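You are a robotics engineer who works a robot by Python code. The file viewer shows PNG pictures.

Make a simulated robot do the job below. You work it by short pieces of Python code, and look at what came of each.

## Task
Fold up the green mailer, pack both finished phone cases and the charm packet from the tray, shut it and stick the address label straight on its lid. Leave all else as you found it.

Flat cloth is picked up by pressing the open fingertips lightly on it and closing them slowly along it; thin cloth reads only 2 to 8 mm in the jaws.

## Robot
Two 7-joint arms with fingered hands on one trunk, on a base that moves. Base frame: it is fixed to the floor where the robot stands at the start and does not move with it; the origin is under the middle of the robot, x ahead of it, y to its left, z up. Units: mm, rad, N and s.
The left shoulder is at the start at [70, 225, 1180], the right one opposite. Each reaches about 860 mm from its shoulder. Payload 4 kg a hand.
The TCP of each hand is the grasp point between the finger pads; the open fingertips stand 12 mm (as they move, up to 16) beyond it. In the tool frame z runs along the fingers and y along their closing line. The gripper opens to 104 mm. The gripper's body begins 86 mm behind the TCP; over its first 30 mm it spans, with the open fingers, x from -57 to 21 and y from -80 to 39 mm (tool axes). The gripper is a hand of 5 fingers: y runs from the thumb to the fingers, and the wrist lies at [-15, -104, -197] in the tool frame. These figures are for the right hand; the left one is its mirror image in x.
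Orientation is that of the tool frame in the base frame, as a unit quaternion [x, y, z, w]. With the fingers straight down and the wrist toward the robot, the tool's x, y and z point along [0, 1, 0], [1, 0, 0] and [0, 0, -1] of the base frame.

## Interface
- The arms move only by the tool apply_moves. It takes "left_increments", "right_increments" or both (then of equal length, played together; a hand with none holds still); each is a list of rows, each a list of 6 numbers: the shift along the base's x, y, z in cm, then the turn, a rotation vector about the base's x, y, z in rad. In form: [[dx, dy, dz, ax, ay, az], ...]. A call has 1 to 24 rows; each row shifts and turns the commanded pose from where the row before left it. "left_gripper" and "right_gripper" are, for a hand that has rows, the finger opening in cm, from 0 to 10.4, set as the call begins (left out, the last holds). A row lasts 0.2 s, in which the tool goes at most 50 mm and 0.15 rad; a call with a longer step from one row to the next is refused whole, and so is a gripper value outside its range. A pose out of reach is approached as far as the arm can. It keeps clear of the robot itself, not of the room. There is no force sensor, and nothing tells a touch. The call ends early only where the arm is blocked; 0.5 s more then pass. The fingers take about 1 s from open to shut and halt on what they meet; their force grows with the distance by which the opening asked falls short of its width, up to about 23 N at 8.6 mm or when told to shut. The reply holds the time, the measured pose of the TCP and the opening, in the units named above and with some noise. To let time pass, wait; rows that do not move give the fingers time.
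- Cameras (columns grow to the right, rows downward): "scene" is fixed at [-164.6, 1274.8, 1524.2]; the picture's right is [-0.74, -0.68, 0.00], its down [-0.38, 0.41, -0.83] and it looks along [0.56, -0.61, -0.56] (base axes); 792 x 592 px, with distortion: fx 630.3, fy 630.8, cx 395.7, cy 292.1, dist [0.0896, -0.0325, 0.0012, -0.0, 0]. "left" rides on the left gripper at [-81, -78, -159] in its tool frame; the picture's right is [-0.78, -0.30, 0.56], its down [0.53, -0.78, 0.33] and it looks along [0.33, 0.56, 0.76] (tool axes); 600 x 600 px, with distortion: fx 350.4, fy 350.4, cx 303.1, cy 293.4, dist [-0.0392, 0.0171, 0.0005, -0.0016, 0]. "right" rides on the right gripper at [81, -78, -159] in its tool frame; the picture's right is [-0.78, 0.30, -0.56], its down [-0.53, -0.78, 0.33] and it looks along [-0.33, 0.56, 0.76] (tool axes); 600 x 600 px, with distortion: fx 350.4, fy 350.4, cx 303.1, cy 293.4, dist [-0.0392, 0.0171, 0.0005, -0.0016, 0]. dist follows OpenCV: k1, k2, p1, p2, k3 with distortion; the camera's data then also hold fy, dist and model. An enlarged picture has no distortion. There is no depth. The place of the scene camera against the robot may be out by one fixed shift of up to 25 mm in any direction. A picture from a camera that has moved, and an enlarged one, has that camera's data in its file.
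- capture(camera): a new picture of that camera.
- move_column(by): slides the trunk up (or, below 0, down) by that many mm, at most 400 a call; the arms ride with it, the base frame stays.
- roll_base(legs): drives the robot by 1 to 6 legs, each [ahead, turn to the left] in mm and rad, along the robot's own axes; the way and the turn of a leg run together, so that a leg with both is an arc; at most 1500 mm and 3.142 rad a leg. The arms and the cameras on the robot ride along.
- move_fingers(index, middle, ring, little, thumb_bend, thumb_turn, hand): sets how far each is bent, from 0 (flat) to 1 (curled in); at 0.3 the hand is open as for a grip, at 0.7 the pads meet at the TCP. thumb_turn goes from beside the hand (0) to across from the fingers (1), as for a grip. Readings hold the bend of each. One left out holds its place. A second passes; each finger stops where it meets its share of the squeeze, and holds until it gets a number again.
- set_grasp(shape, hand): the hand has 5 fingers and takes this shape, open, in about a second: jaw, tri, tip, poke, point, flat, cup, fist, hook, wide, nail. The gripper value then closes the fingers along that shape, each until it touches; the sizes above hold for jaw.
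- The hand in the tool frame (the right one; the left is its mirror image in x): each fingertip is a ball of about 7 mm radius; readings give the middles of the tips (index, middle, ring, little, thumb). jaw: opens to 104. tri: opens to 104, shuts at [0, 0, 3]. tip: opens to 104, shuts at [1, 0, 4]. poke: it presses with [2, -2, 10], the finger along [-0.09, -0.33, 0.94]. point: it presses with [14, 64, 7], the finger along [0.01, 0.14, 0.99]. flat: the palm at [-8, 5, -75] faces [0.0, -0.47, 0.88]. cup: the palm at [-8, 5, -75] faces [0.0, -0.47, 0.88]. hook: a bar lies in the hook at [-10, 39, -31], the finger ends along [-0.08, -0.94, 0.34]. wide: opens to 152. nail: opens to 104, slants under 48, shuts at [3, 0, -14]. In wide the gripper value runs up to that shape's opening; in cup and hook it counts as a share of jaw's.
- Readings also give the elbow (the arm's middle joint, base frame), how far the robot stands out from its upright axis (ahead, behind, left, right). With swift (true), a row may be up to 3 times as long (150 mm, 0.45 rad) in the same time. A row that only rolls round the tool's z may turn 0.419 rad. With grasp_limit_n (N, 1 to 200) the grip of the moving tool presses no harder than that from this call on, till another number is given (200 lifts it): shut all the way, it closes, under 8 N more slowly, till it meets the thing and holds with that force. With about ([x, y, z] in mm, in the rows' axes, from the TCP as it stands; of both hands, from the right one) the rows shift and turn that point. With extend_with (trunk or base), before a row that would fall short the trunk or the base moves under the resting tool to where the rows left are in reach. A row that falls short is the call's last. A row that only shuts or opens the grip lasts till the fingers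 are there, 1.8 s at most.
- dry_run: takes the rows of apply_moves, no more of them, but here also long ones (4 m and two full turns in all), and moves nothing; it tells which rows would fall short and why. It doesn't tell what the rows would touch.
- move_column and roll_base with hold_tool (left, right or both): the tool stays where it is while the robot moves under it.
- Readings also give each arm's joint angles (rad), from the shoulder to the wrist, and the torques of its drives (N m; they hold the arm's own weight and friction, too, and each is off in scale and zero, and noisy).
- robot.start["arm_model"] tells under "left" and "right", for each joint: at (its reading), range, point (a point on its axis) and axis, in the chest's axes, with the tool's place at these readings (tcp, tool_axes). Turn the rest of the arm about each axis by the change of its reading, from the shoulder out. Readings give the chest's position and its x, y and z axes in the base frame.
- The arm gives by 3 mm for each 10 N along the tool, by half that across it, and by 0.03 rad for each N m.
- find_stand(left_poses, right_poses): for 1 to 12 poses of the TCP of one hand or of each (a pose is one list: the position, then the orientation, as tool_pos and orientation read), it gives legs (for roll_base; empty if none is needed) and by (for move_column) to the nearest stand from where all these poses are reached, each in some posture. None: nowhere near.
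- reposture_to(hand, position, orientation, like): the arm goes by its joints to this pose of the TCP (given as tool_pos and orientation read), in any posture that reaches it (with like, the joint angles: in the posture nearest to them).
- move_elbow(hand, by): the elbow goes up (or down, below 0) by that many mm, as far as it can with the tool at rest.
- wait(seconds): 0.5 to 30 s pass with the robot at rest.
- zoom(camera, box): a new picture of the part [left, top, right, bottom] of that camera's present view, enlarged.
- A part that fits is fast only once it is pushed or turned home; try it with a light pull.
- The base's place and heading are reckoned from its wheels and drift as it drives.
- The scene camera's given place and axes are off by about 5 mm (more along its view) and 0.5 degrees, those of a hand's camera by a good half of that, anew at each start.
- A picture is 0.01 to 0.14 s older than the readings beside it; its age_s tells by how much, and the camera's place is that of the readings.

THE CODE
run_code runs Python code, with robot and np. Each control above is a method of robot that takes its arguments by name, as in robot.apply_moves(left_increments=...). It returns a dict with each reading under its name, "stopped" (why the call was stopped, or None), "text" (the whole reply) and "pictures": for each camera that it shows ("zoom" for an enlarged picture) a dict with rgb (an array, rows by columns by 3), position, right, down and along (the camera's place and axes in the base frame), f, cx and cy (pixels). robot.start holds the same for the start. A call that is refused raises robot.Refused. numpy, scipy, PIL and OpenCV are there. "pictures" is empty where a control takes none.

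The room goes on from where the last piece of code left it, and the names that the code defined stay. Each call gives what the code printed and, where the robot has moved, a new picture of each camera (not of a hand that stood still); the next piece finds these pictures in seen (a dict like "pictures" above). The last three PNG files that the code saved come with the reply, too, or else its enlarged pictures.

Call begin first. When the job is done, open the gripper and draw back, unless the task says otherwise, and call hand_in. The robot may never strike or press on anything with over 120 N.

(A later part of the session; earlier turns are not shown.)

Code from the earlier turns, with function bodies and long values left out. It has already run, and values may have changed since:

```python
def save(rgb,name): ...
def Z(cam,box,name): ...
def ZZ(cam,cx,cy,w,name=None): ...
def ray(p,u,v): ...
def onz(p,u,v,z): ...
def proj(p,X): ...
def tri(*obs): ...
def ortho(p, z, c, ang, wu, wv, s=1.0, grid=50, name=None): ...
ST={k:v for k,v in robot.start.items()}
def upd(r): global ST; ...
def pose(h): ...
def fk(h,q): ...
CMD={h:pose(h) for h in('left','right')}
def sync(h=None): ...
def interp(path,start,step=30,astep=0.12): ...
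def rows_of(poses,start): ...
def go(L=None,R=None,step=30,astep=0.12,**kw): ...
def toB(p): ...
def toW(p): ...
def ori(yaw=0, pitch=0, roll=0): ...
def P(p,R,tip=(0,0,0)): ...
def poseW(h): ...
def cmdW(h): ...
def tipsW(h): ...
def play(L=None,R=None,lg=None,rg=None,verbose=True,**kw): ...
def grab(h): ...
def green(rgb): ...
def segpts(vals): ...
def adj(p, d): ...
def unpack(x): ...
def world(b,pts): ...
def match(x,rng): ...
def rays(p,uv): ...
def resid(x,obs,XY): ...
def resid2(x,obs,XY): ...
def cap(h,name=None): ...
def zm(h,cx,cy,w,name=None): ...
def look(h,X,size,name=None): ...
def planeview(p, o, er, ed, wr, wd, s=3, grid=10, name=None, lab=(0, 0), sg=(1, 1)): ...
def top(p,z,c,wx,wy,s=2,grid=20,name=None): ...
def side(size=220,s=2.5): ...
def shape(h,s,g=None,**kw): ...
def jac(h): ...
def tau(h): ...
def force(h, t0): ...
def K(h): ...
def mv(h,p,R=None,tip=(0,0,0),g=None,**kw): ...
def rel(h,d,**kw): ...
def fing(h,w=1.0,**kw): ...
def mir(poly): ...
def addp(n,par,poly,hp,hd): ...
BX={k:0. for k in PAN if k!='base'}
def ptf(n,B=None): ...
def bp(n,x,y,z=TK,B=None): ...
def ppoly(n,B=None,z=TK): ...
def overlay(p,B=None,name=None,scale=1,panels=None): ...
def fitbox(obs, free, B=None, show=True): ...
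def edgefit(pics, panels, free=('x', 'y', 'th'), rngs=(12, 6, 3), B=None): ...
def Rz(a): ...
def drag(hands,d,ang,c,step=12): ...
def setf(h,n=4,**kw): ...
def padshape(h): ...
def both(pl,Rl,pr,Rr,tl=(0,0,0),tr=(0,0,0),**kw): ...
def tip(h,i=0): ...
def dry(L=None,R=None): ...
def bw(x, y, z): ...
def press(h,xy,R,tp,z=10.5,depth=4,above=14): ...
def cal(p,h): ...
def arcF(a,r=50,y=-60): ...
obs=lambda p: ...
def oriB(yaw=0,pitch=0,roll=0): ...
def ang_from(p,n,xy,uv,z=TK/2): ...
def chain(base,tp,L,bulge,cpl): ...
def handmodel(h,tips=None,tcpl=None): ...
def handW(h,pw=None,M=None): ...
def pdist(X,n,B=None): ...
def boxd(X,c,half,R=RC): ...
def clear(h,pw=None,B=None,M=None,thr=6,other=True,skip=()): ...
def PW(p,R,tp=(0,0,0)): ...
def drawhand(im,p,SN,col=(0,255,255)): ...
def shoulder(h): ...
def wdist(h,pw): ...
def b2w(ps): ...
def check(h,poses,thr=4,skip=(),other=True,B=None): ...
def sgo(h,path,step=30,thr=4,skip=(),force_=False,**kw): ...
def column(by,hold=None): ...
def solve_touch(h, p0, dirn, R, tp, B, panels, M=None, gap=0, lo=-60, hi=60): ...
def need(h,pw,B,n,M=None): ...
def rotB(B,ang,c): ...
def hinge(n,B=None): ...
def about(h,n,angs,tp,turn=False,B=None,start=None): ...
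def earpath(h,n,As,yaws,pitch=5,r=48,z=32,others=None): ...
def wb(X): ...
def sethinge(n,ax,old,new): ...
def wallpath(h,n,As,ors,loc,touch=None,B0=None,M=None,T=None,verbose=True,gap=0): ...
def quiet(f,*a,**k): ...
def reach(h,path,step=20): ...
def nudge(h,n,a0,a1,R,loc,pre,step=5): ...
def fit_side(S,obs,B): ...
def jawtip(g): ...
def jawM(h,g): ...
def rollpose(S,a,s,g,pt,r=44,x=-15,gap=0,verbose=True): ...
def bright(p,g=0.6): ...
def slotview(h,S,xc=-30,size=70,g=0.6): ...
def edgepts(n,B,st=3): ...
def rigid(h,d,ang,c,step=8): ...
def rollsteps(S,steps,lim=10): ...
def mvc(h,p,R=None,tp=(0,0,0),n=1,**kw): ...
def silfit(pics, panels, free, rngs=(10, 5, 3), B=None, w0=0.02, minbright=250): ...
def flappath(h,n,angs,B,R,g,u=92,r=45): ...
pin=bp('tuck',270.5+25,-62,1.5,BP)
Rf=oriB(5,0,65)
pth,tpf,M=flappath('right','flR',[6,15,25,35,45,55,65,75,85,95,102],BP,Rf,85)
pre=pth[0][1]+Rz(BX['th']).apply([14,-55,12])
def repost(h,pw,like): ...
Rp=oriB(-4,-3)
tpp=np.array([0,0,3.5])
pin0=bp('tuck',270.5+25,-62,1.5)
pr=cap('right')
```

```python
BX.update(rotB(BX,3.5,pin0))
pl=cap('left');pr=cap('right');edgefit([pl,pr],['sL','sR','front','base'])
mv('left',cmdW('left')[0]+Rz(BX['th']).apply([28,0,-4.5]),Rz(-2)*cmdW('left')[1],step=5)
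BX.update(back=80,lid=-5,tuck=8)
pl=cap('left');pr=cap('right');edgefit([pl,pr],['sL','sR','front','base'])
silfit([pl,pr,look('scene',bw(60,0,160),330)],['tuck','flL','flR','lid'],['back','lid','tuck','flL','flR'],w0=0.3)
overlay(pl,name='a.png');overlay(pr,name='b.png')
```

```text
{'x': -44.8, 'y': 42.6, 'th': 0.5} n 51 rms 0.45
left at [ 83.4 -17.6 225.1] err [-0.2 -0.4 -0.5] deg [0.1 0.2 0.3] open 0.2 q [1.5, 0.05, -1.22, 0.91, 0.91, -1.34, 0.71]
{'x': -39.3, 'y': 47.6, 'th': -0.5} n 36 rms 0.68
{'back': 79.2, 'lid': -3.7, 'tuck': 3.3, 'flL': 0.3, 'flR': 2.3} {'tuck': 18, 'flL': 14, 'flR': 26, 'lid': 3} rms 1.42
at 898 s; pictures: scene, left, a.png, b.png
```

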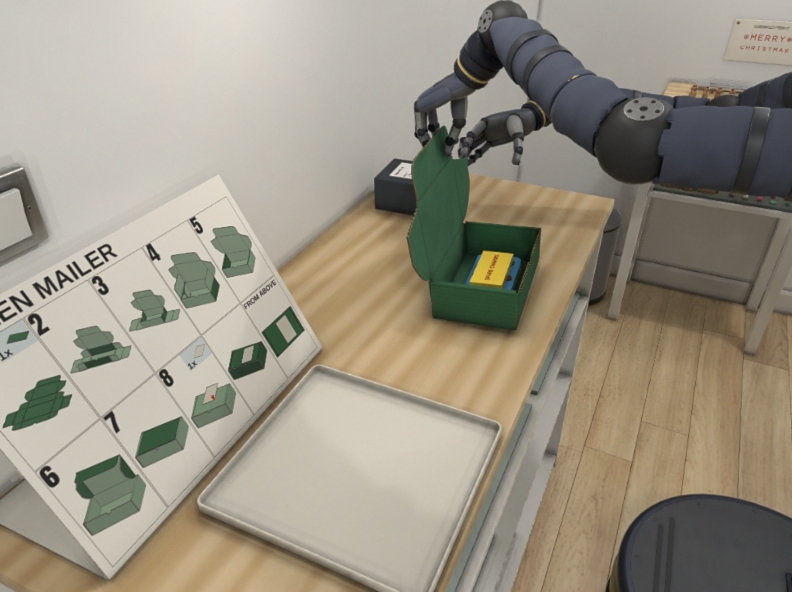

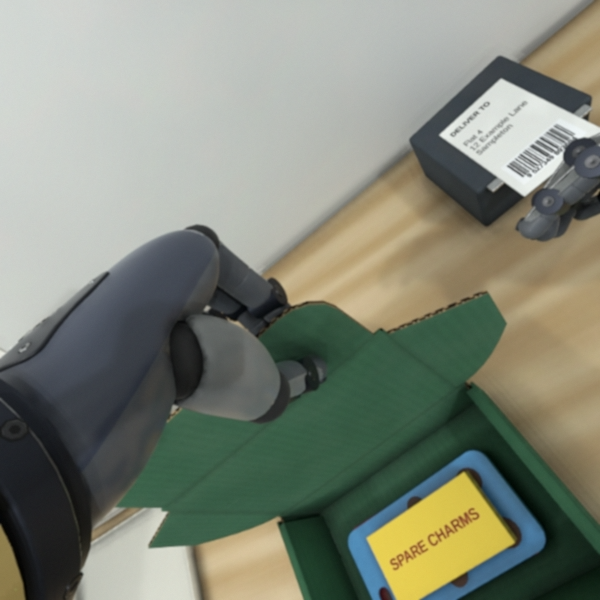

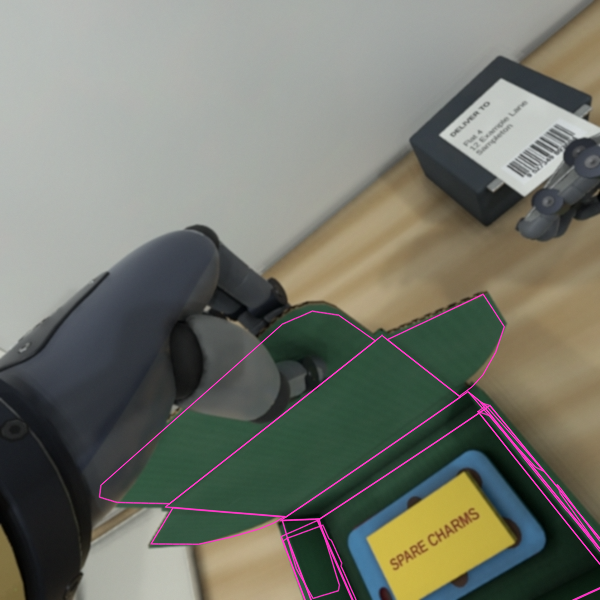

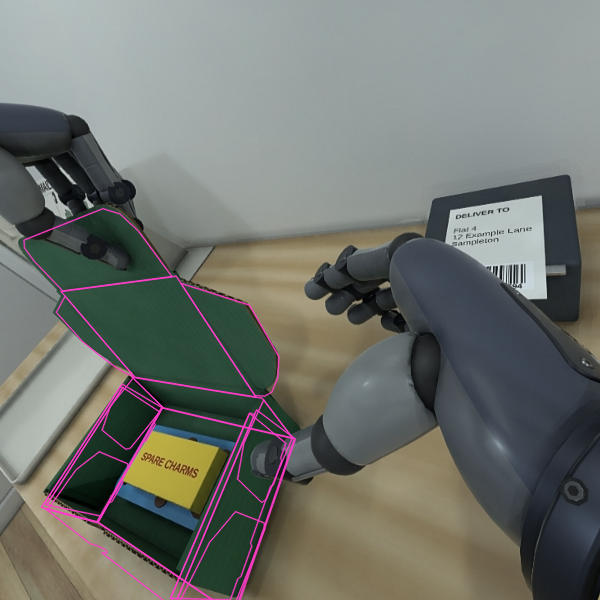

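```python
zs=look('scene',bw(0,60,60),300)
B=dict(BX);silfit([pl,pr,zs],['tuck','flL','flR','lid','sL','sR','front','base','back'],['x','y','z','th','ry','rx','back','lid','tuck','flL','flR'],w0=0.1,B=B,rngs=(12,8,5,3))
overlay(zs,B,name='a.png');overlay(pr,B,name='b.png');save(zs['rgb'],'c.png')
```

```text
{'x': -30.0, 'y': 44.3, 'z': 4.2, 'th': 0.6, 'ry': 3.5, 'rx': 0.5, 'back': 86.9, 'lid': -5.5, 'tuck': 0.8, 'flL': -1.2, 'flR': 5.5} {'tuck': 10, 'flL': 25, 'flR': 20, 'lid': 7, 'sL': 31, 'sR': 27, 'front': 23, 'base': 21, 'back': 4} rms 0.82
at 898 s; pictures: a.png, b.png, c.png
```

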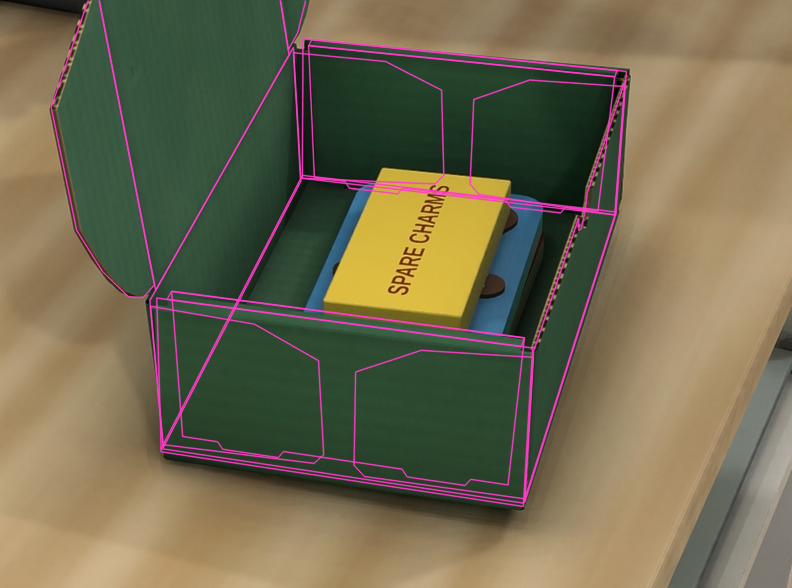

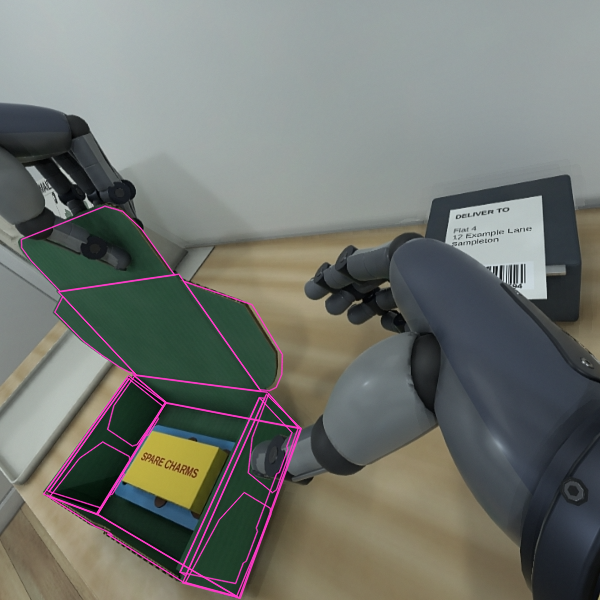

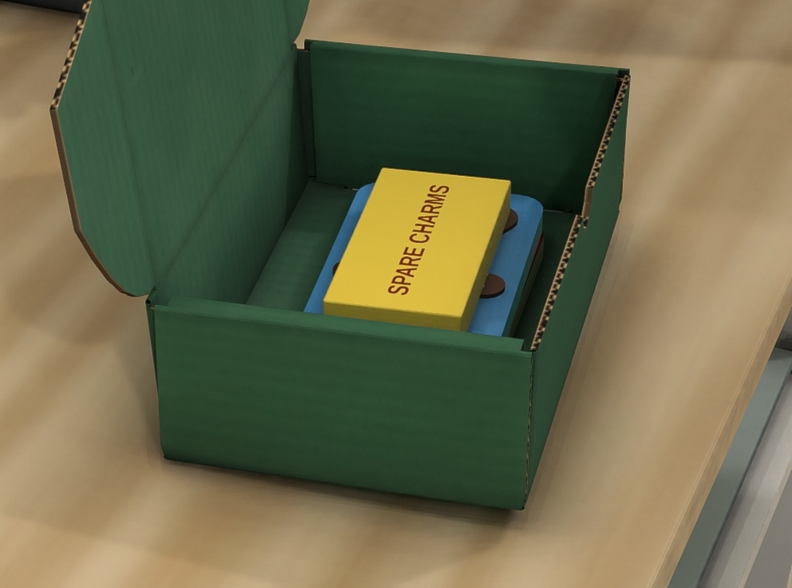

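```python
BX.update(B)
Rf=oriB(2,0,65)
pth,tpf,M=flappath('right','flR',[5,15,25,35,45,55,65,75,85,95,102],BX,Rf,85)
q0=pth[0][1]
sgo('right',[P(q0+Rz(BX['th']).apply([14,-40,8]),Rf,tpf),P(q0+Rz(BX['th']).apply([12,0,0]),Rf,tpf)],step=15)
go(R=[P(q,Rf,tpf) for a,q,w,b in pth[:6]],step=8)
BX['flR']=55
pl=cap('left');pr=cap('right');overlay(pl,name='a.png');overlay(pr,name='b.png')
```

```text
right at [  34.3 -109.4  152.1] err [-1.7  2.   0.9] deg [ 0.2 -0.   0. ] open 84.7 q [0.8, 0.55, -0.66, 1.23, 1.74, -0.8, 0.3]
right at [-11.5 -98.7 157.7] err [ 0.7  0.5 -1.3] deg [ 0.   0.1 -0.3] open 83.9 q [0.7, 0.66, -0.67, 1.5, 1.66, -0.72, 0.48]
at 902 s; pictures: scene, right, a.png, b.png
```

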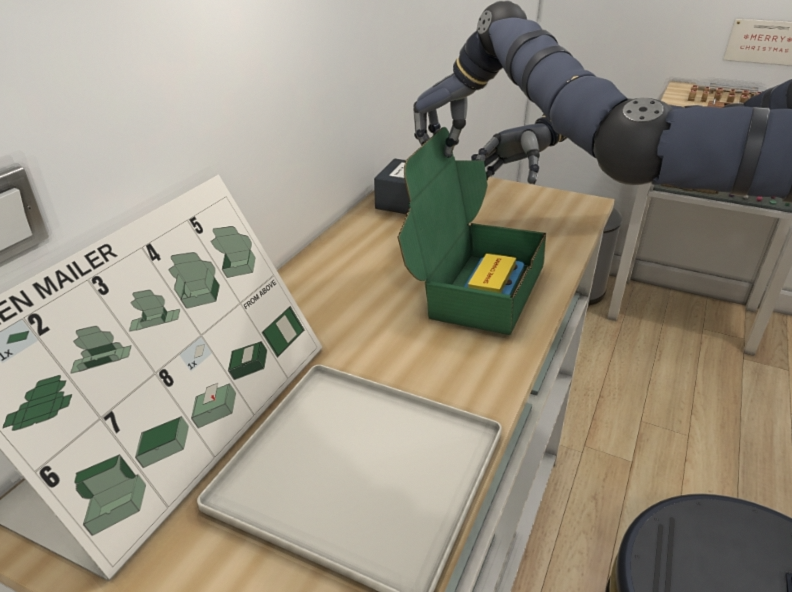

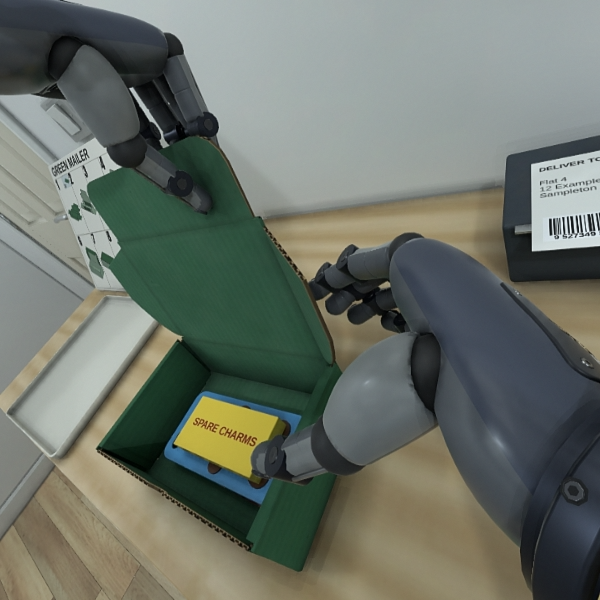

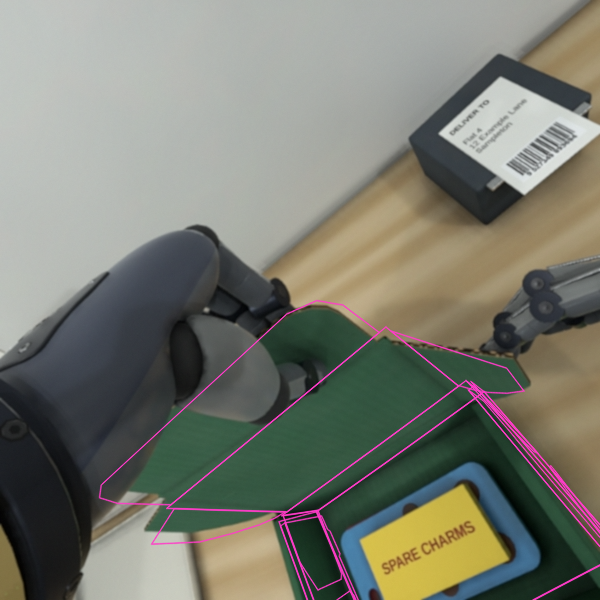

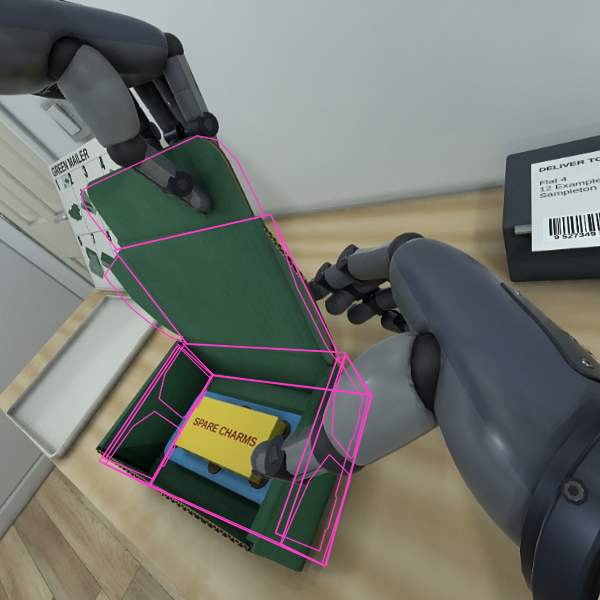

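```python
ALLP=['tuck','flL','flR','lid','sL','sR','front','base','back']
def refit(free,extra=(),pics=None,w0=0.1,show=True,rngs=(12,8,5,3)):
    global pl,pr,zs
    pl=cap('left');pr=cap('right');zs=look('scene',bw(10,0,120),380)
    silfit(pics or [pl,pr,zs]+list(extra),ALLP,free,w0=w0,rngs=rngs)
    if show: overlay(pl,name='a.png');overlay(pr,name='b.png');overlay(zs,name='c.png')
BX.update(z=0.5,rx=0,ry=0,th=-4,x=-30,y=50,back=85,lid=-6)
refit(['x','y','th','back','lid','tuck','flL','flR'])
```

```text
{'x': -30.5, 'y': 53.5, 'th': -3.5, 'back': 85.3, 'lid': -9.6, 'tuck': 0.5, 'flL': -1.6, 'flR': 37.9} {'tuck': 19, 'flL': 28, 'flR': 19, 'lid': 10, 'sL': 16, 'base': 5, 'sR': 19, 'front': 15, 'back': 8} rms 1.24
at 902 s; pictures: a.png, b.png, c.png
```

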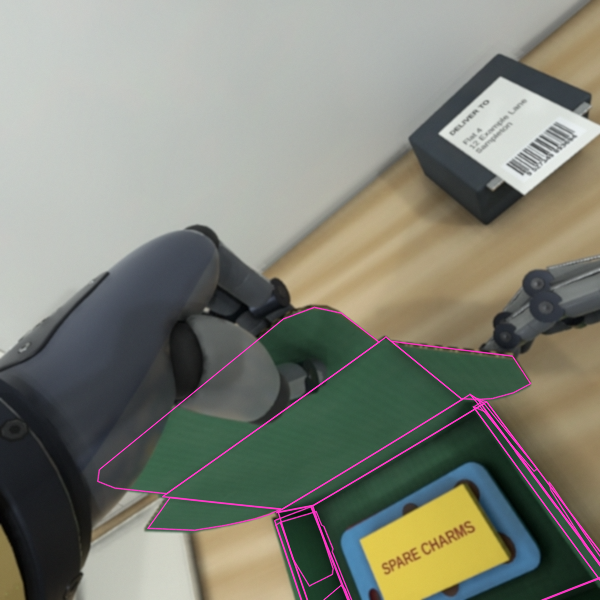

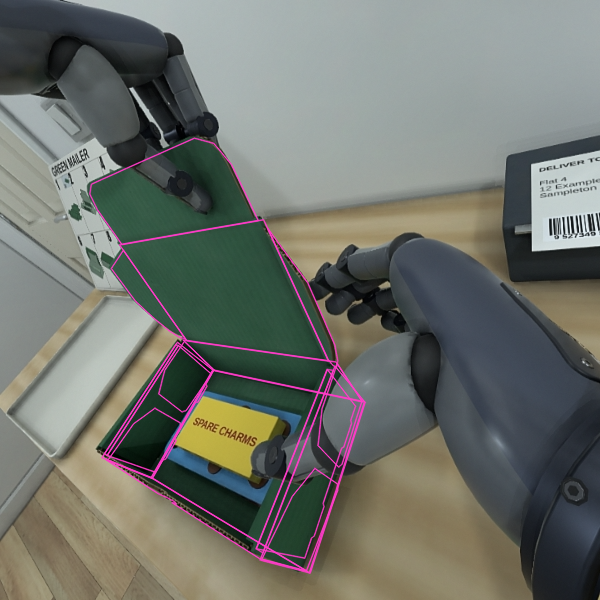

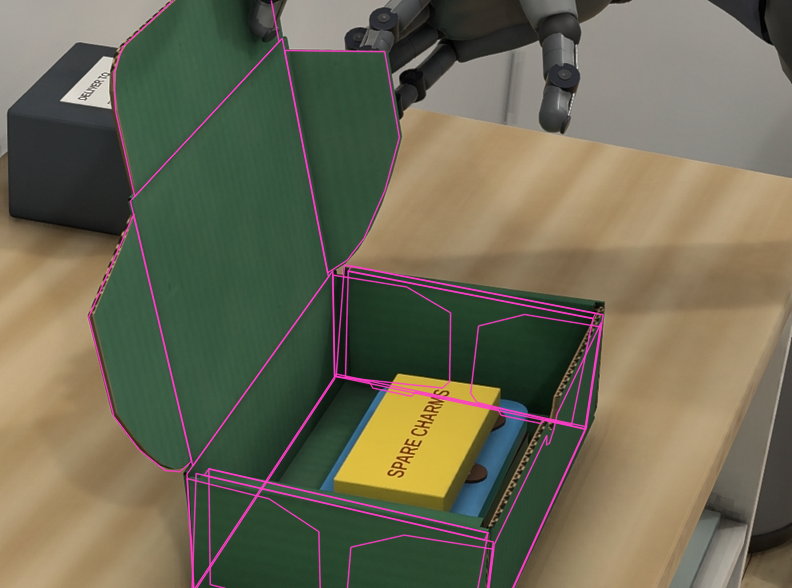

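```python
FR=['x','y','z','th','ry','rx','back','lid','tuck','flL','flR']
BX.update(ry=3,z=4)
refit(FR,show=False)
Rf=oriB(2,0,65)
pth,tpf,M=flappath('right','flR',[55,65,75,85],BX,Rf,85,r=47)
print([np.round(q) for a,q,w,b in pth],tipsW('right')[0])
go(R=[P(q,Rf,tpf) for a,q,w,b in pth],step=8)
BX['flR']=75
refit(FR)
```

```text
{'x': -33.4, 'y': 55.1, 'z': 5.4, 'th': -3.4, 'ry': 3.2, 'rx': 0.8, 'back': 85.2, 'lid': -5.9, 'tuck': 1.3, 'flL': -1.7, 'flR': 39.0} {'tuck': 15, 'flL': 29, 'flR': 18, 'lid': 10, 'sL': 24, 'sR': 25, 'base': 14, 'back': 6, 'front': 19} rms 0.94
[array([ 27., -87., 164.]), array([ 22., -80., 166.]), array([ 19., -73., 167.]), array([ 16., -65., 167.])] [ 36.8 -91.  161.8]
right at [-34.7 -70.7 162.9] err [-1.5 -1.1 -0.6] deg [ 0.2 -0.  -0. ] open 84.6 q [0.68, 0.71, -0.75, 1.68, 1.42, -0.58, 0.8]
{'x': -27.2, 'y': 59.3, 'z': 4.3, 'th': -5.7, 'ry': 1.8, 'rx': 0.5, 'back': 86.3, 'lid': -7.8, 'tuck': 2.2, 'flL': -2.2, 'flR': 81.2} {'tuck': 19, 'flL': 29, 'flR': 22, 'lid': 22, 'sL': 26, 'sR': 23, 'base': 6, 'front': 9, 'back': 6} rms 0.81
at 904 s; pictures: scene, right, a.png, b.png, c.png
```

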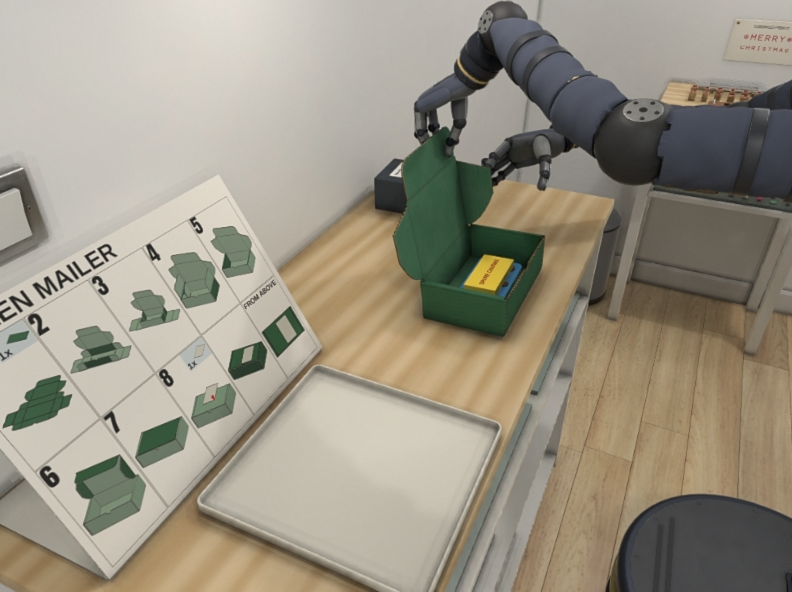

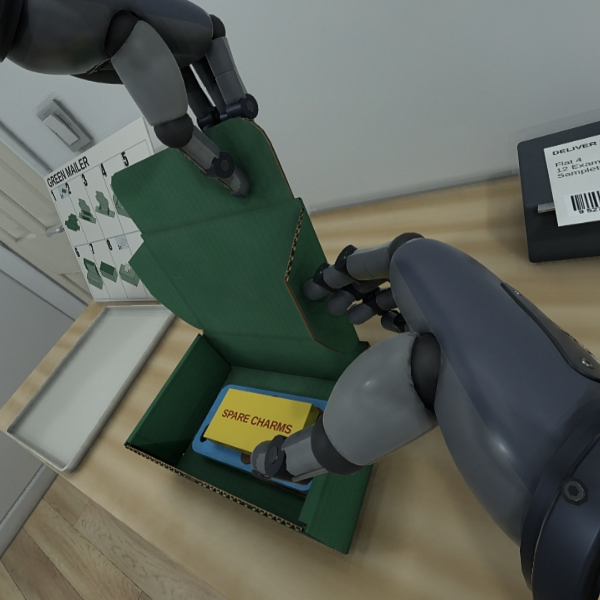

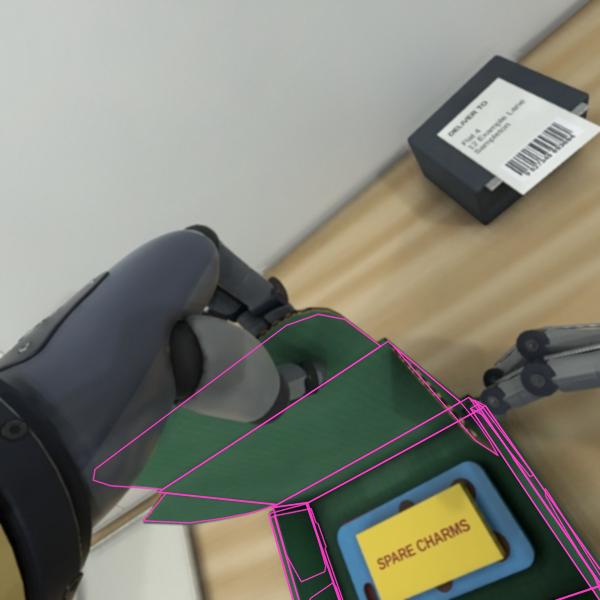

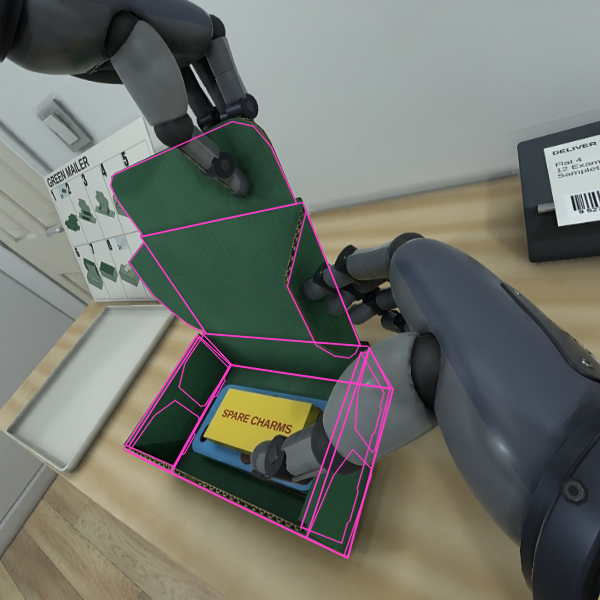

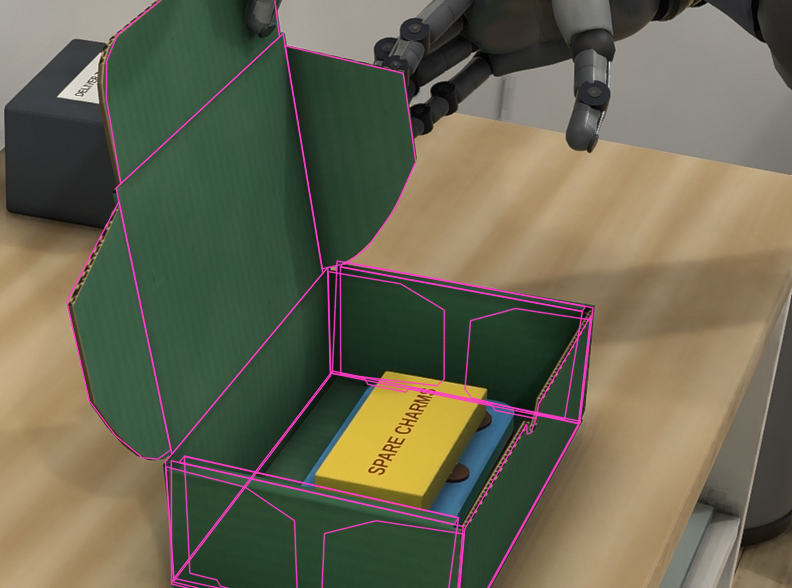

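```python
pth,tpf,M=flappath('right','flR',[90,100,110],BX,Rf,85,r=45)
go(R=[P(q,Rf,tpf) for a,q,w,b in pth],step=6,verbose=False)
BX['flR']=105;refit(FR,show=False)
p_,R_=cmdW('right')
go(R=[P(p_+Rz(BX['th']).apply([0,-40,0]),R_),P(p_+Rz(BX['th']).apply([-20,-100,20]),R_)],step=12,verbose=False)
BX['flR']=72;refit(FR,rngs=(15,10,5,3))
```

```text
{'x': -29.2, 'y': 57.3, 'z': 4.7, 'th': -4.6, 'ry': 2.7, 'rx': 0.4, 'back': 86.5, 'lid': -7.2, 'tuck': 1.7, 'flL': -1.5, 'flR': 112.1} {'tuck': 21, 'flL': 28, 'flR': 24, 'lid': 23, 'sL': 25, 'sR': 20, 'front': 11, 'base': 6, 'back': 6} rms 0.71
{'x': -33.5, 'y': 42.4, 'z': 8.2, 'th': 0.3, 'ry': 3.3, 'rx': -0.7, 'back': 88.0, 'lid': -8.4, 'tuck': 2.3, 'flL': -0.0, 'flR': 89.8} {'tuck': 19, 'flL': 28, 'flR': 29, 'lid': 25, 'sL': 27, 'sR': 11, 'front': 27, 'base': 34, 'back': 9} rms 0.89
at 908 s; pictures: scene, right, a.png, b.png, c.png
```

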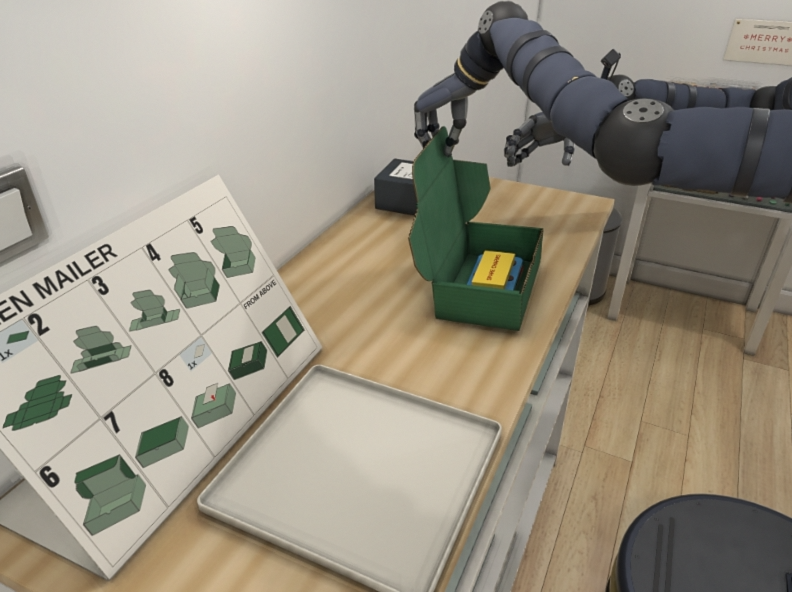

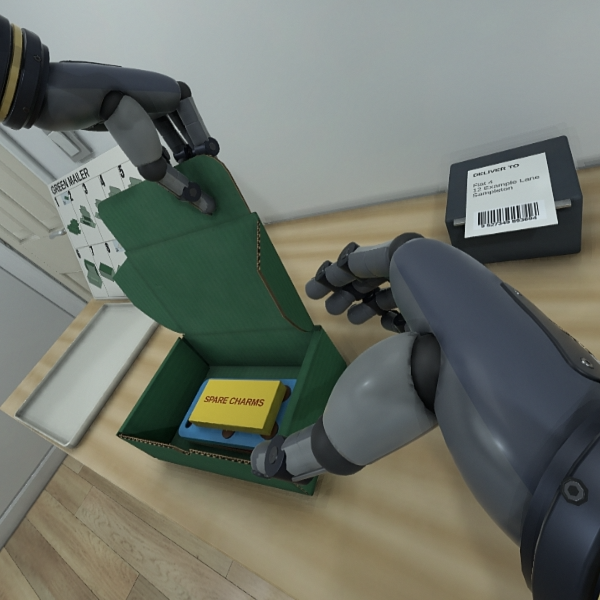

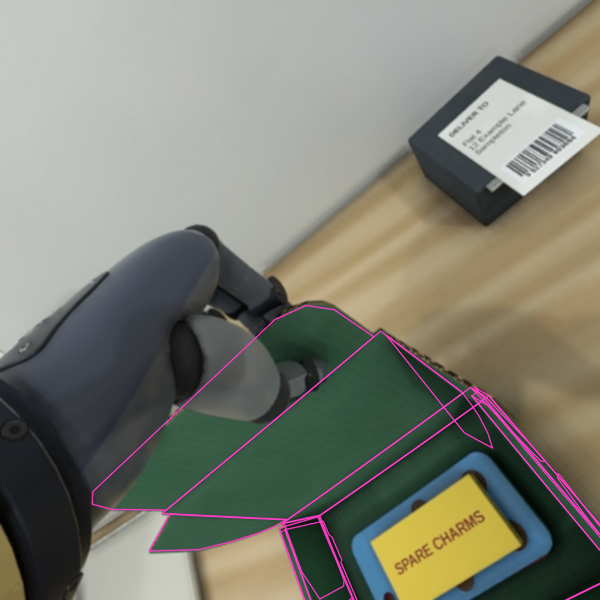

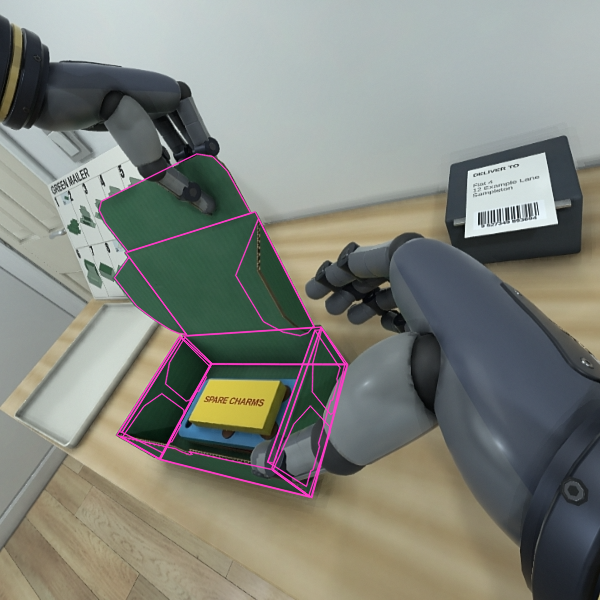

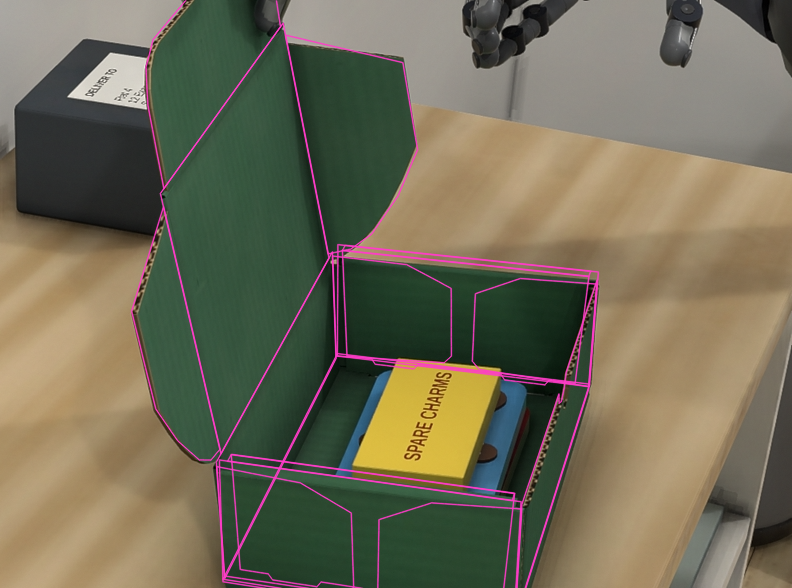

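```python
mv('left',cmdW('left')[0]+np.array([-22,1,1.5]),step=4,verbose=False)
play(L=[CMD['left']]*4,lg=45,verbose=False)
rel('left',[3,0,75],step=15,verbose=False)
play(L=[CMD['left']]*2,lg=85,verbose=False)
sgo('left',[P([0,150,310],ori(-5,0,-20)),P([-40,270,230],ori(-5,0,-55))],force_=False)
BX.update(z=0.5,rx=0,ry=0,flR=70,back=87,lid=-3,x=-32,y=45,th=0)
refit(['x','y','th','back','lid','tuck','flL','flR'])
```

```text
left at [-39.7 269.9 230.1] err [ 0.3 -0.1  0.1] deg [-0.  -0.2  0.1] open 85.7 q [0.67, 1.13, -0.56, 1.66, 1.91, -0.84, 0.43]
{'x': -26.9, 'y': 39.3, 'th': 4.0, 'back': 87.9, 'lid': -1.3, 'tuck': -1.8, 'flL': -2.1, 'flR': 67.8} {'tuck': 38, 'flL': 16, 'flR': 35, 'lid': 18, 'sL': 36, 'sR': 29, 'base': 19, 'back': 17, 'front': 8} rms 0.82
at 918 s; pictures: scene, left, a.png, b.png, c.png
```

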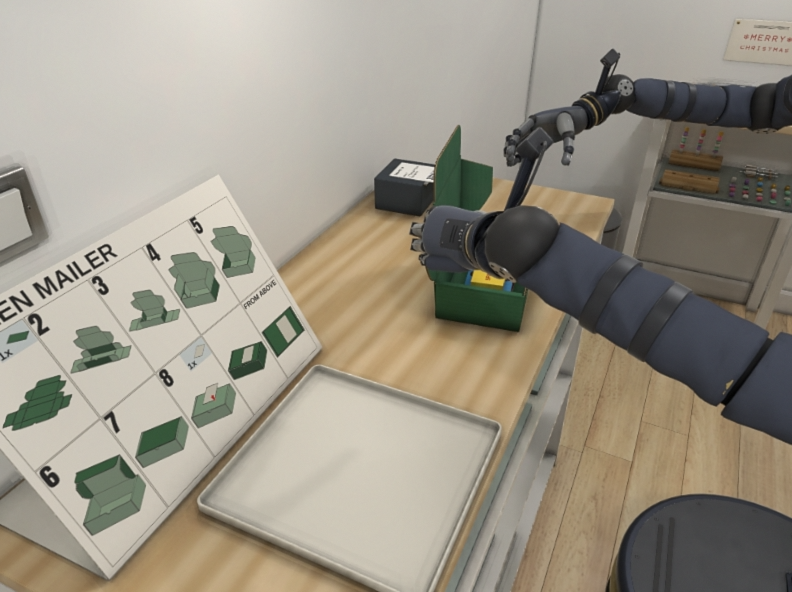

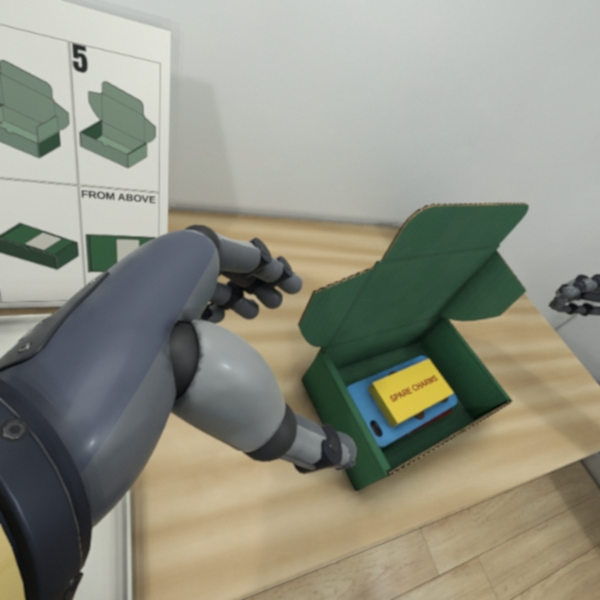

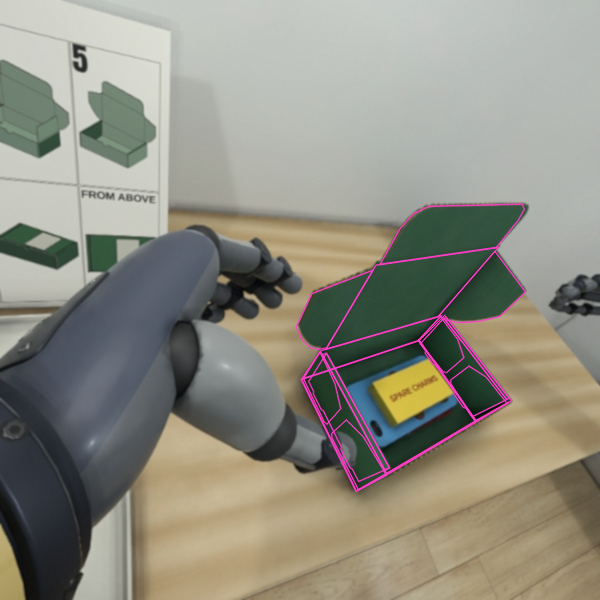

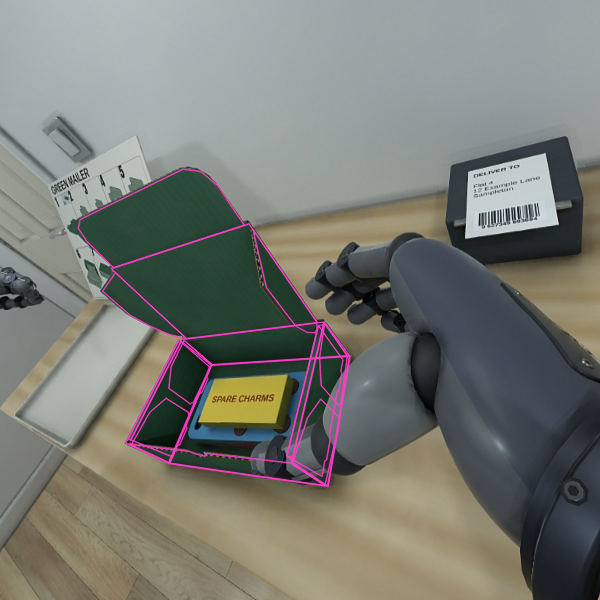

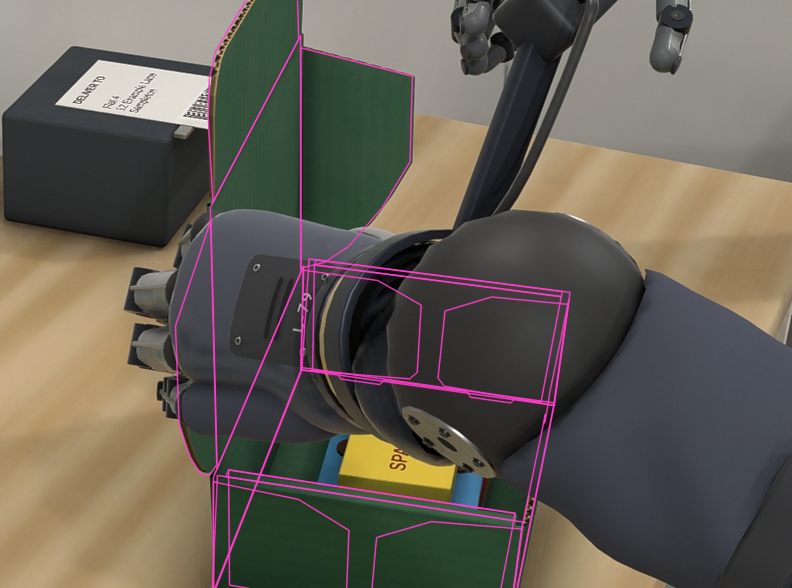

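```python
Rp=oriB(3,-3)
pin0=bp('tuck',270.5+25,62,1.5)
play(R=[CMD['right']]*3,rg=45,verbose=False)
sgo('right',[P([-60,-140,290],ori(3,0,25)),P([-20,-20,310],ori(5,0,0)),P(pin0+[2,0,72],Rp,tpp)])
sgo('right',[P(pin0,Rp,tpp)],step=15)
play(R=[CMD['right']]*6,rg=0,grasp_limit_n=15)
mv('right',cmdW('right')[0]+np.array([20,0,-3.5]),step=4)
BX.update(rotB(BX,-4,pin0));BX.update(back=86,lid=-6,ry=2,z=3)
refit(FR,rngs=(15,10,5,3))
```

```text
right at [ 52.4 106.7 300.9] err [-0.8 -0.2 -1.7] deg [-0.  -0.1  0.4] open 46.0 q [1.7, -0.17, -1.32, 0.75, 1.09, -1.37, 0.73]
right at [ 49.9 107.5 231. ] err [-1.3  0.6  0.4] deg [-0.  -0.1  0.4] open 46.0 q [1.64, -0.12, -1.52, 0.86, 1.16, -1.24, 0.85]
right at [ 49.9 107.4 230.8] err [-1.3  0.5  0.2] deg [ 0.1 -0.2  0.5] open 0.0 q [1.64, -0.12, -1.51, 0.86, 1.16, -1.24, 0.85]
right at [ 69.4 106.3 227.7] err [-1.8 -0.6  0.6] deg [0.1 0.1 0.4] open 0.0 q [1.63, -0.18, -1.5, 0.69, 1.17, -1.2, 0.75]
{'x': -35.2, 'y': 48.4, 'z': 4.4, 'th': -1.8, 'ry': 2.3, 'rx': 0.9, 'back': 87.1, 'lid': -3.9, 'tuck': -3.7, 'flL': -0.4, 'flR': 64.4} {'tuck': 18, 'flL': 26, 'flR': 29, 'lid': 7, 'sL': 16, 'sR': 25, 'base': 7, 'back': 8, 'front': 2} rms 0.67
at 929 s; pictures: scene, right, a.png, b.png, c.png
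```

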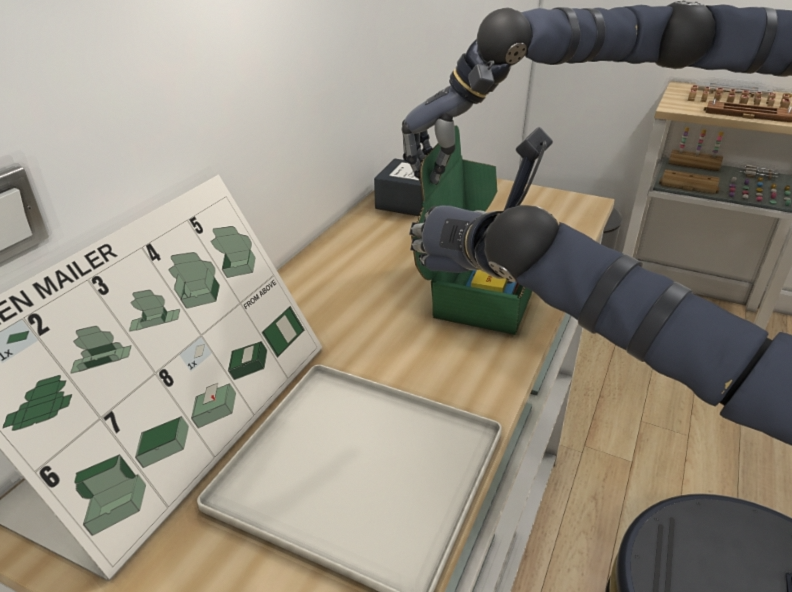

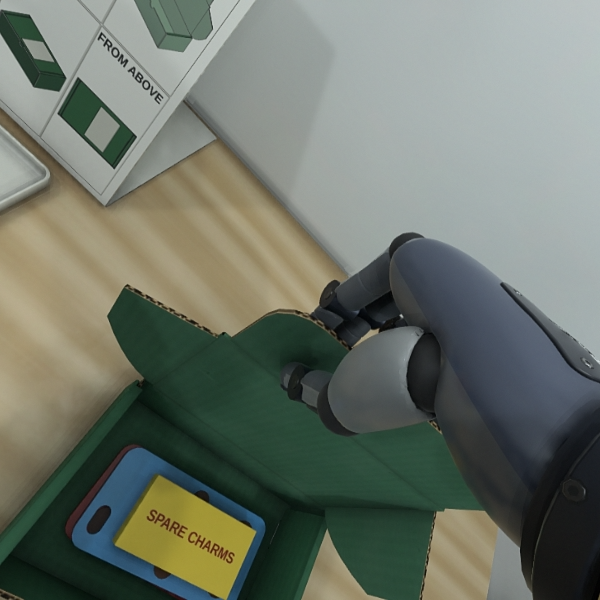

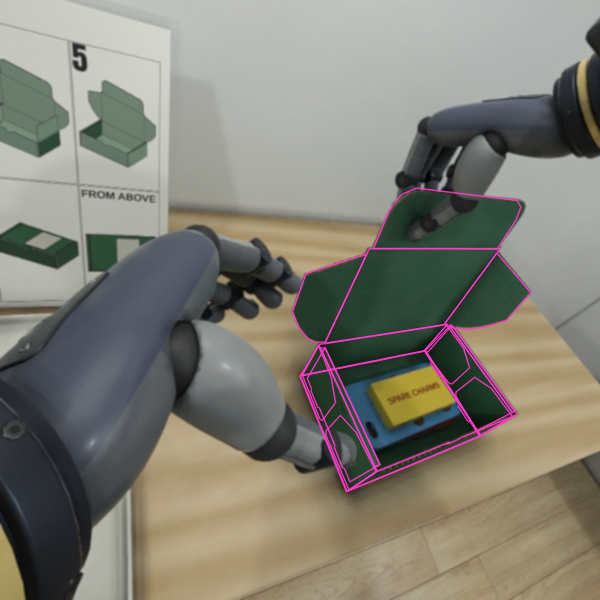

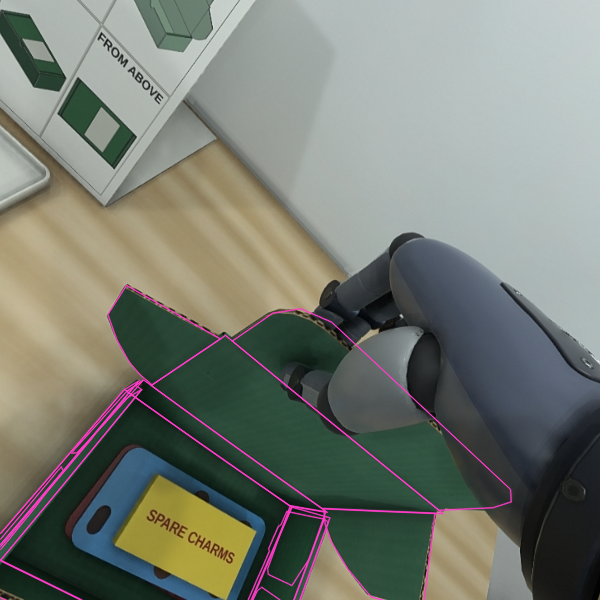

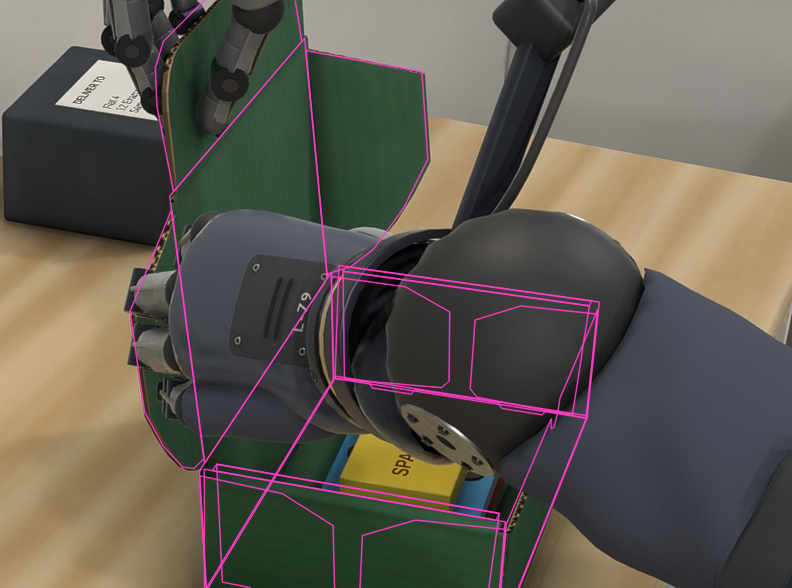

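```python
Rf=oriB(-2,0,-65)
pth,tpf,M=flappath('left','flL',[0,10,20,30,40,50,60],BX,Rf,85,r=46)
q0=pth[0][1]
sgo('left',[P(q0+Rz(BX['th']).apply([-10,60,30]),Rf,tpf),P(q0+Rz(BX['th']).apply([14,40,8]),Rf,tpf),P(q0+Rz(BX['th']).apply([12,0,0]),Rf,tpf)],step=15)
go(L=[P(q,Rf,tpf) for a,q,w,b in pth],step=6)
BX['flL']=48;BX.update(rotB(BX,3,pin0))
refit(FR,rngs=(15,10,5,3))
```

```text
left at [ 31.1 199.5 156. ] err [-0.7  0.2 -1. ] deg [-0.2 -0.   0. ] open 85.7 q [0.71, 0.78, -0.61, 1.34, 1.9, -0.77, 0.27]
left at [-23.2 186.3 163.3] err [ 1.3  0.9 -0.6] deg [0.  0.  0.3] open 84.9 q [0.58, 0.92, -0.63, 1.62, 1.86, -0.63, 0.41]
{'x': -43.9, 'y': 37.9, 'z': 6.5, 'th': 5.0, 'ry': 2.3, 'rx': 0.7, 'back': 82.0, 'lid': -0.9, 'tuck': -3.1, 'flL': 39.2, 'flR': 66.8} {'tuck': 13, 'flR': 41, 'lid': 11, 'sR': 30, 'base': 6, 'flL': 12} rms 0.84
at 935 s; pictures: scene, left, a.png, b.png, c.png
```

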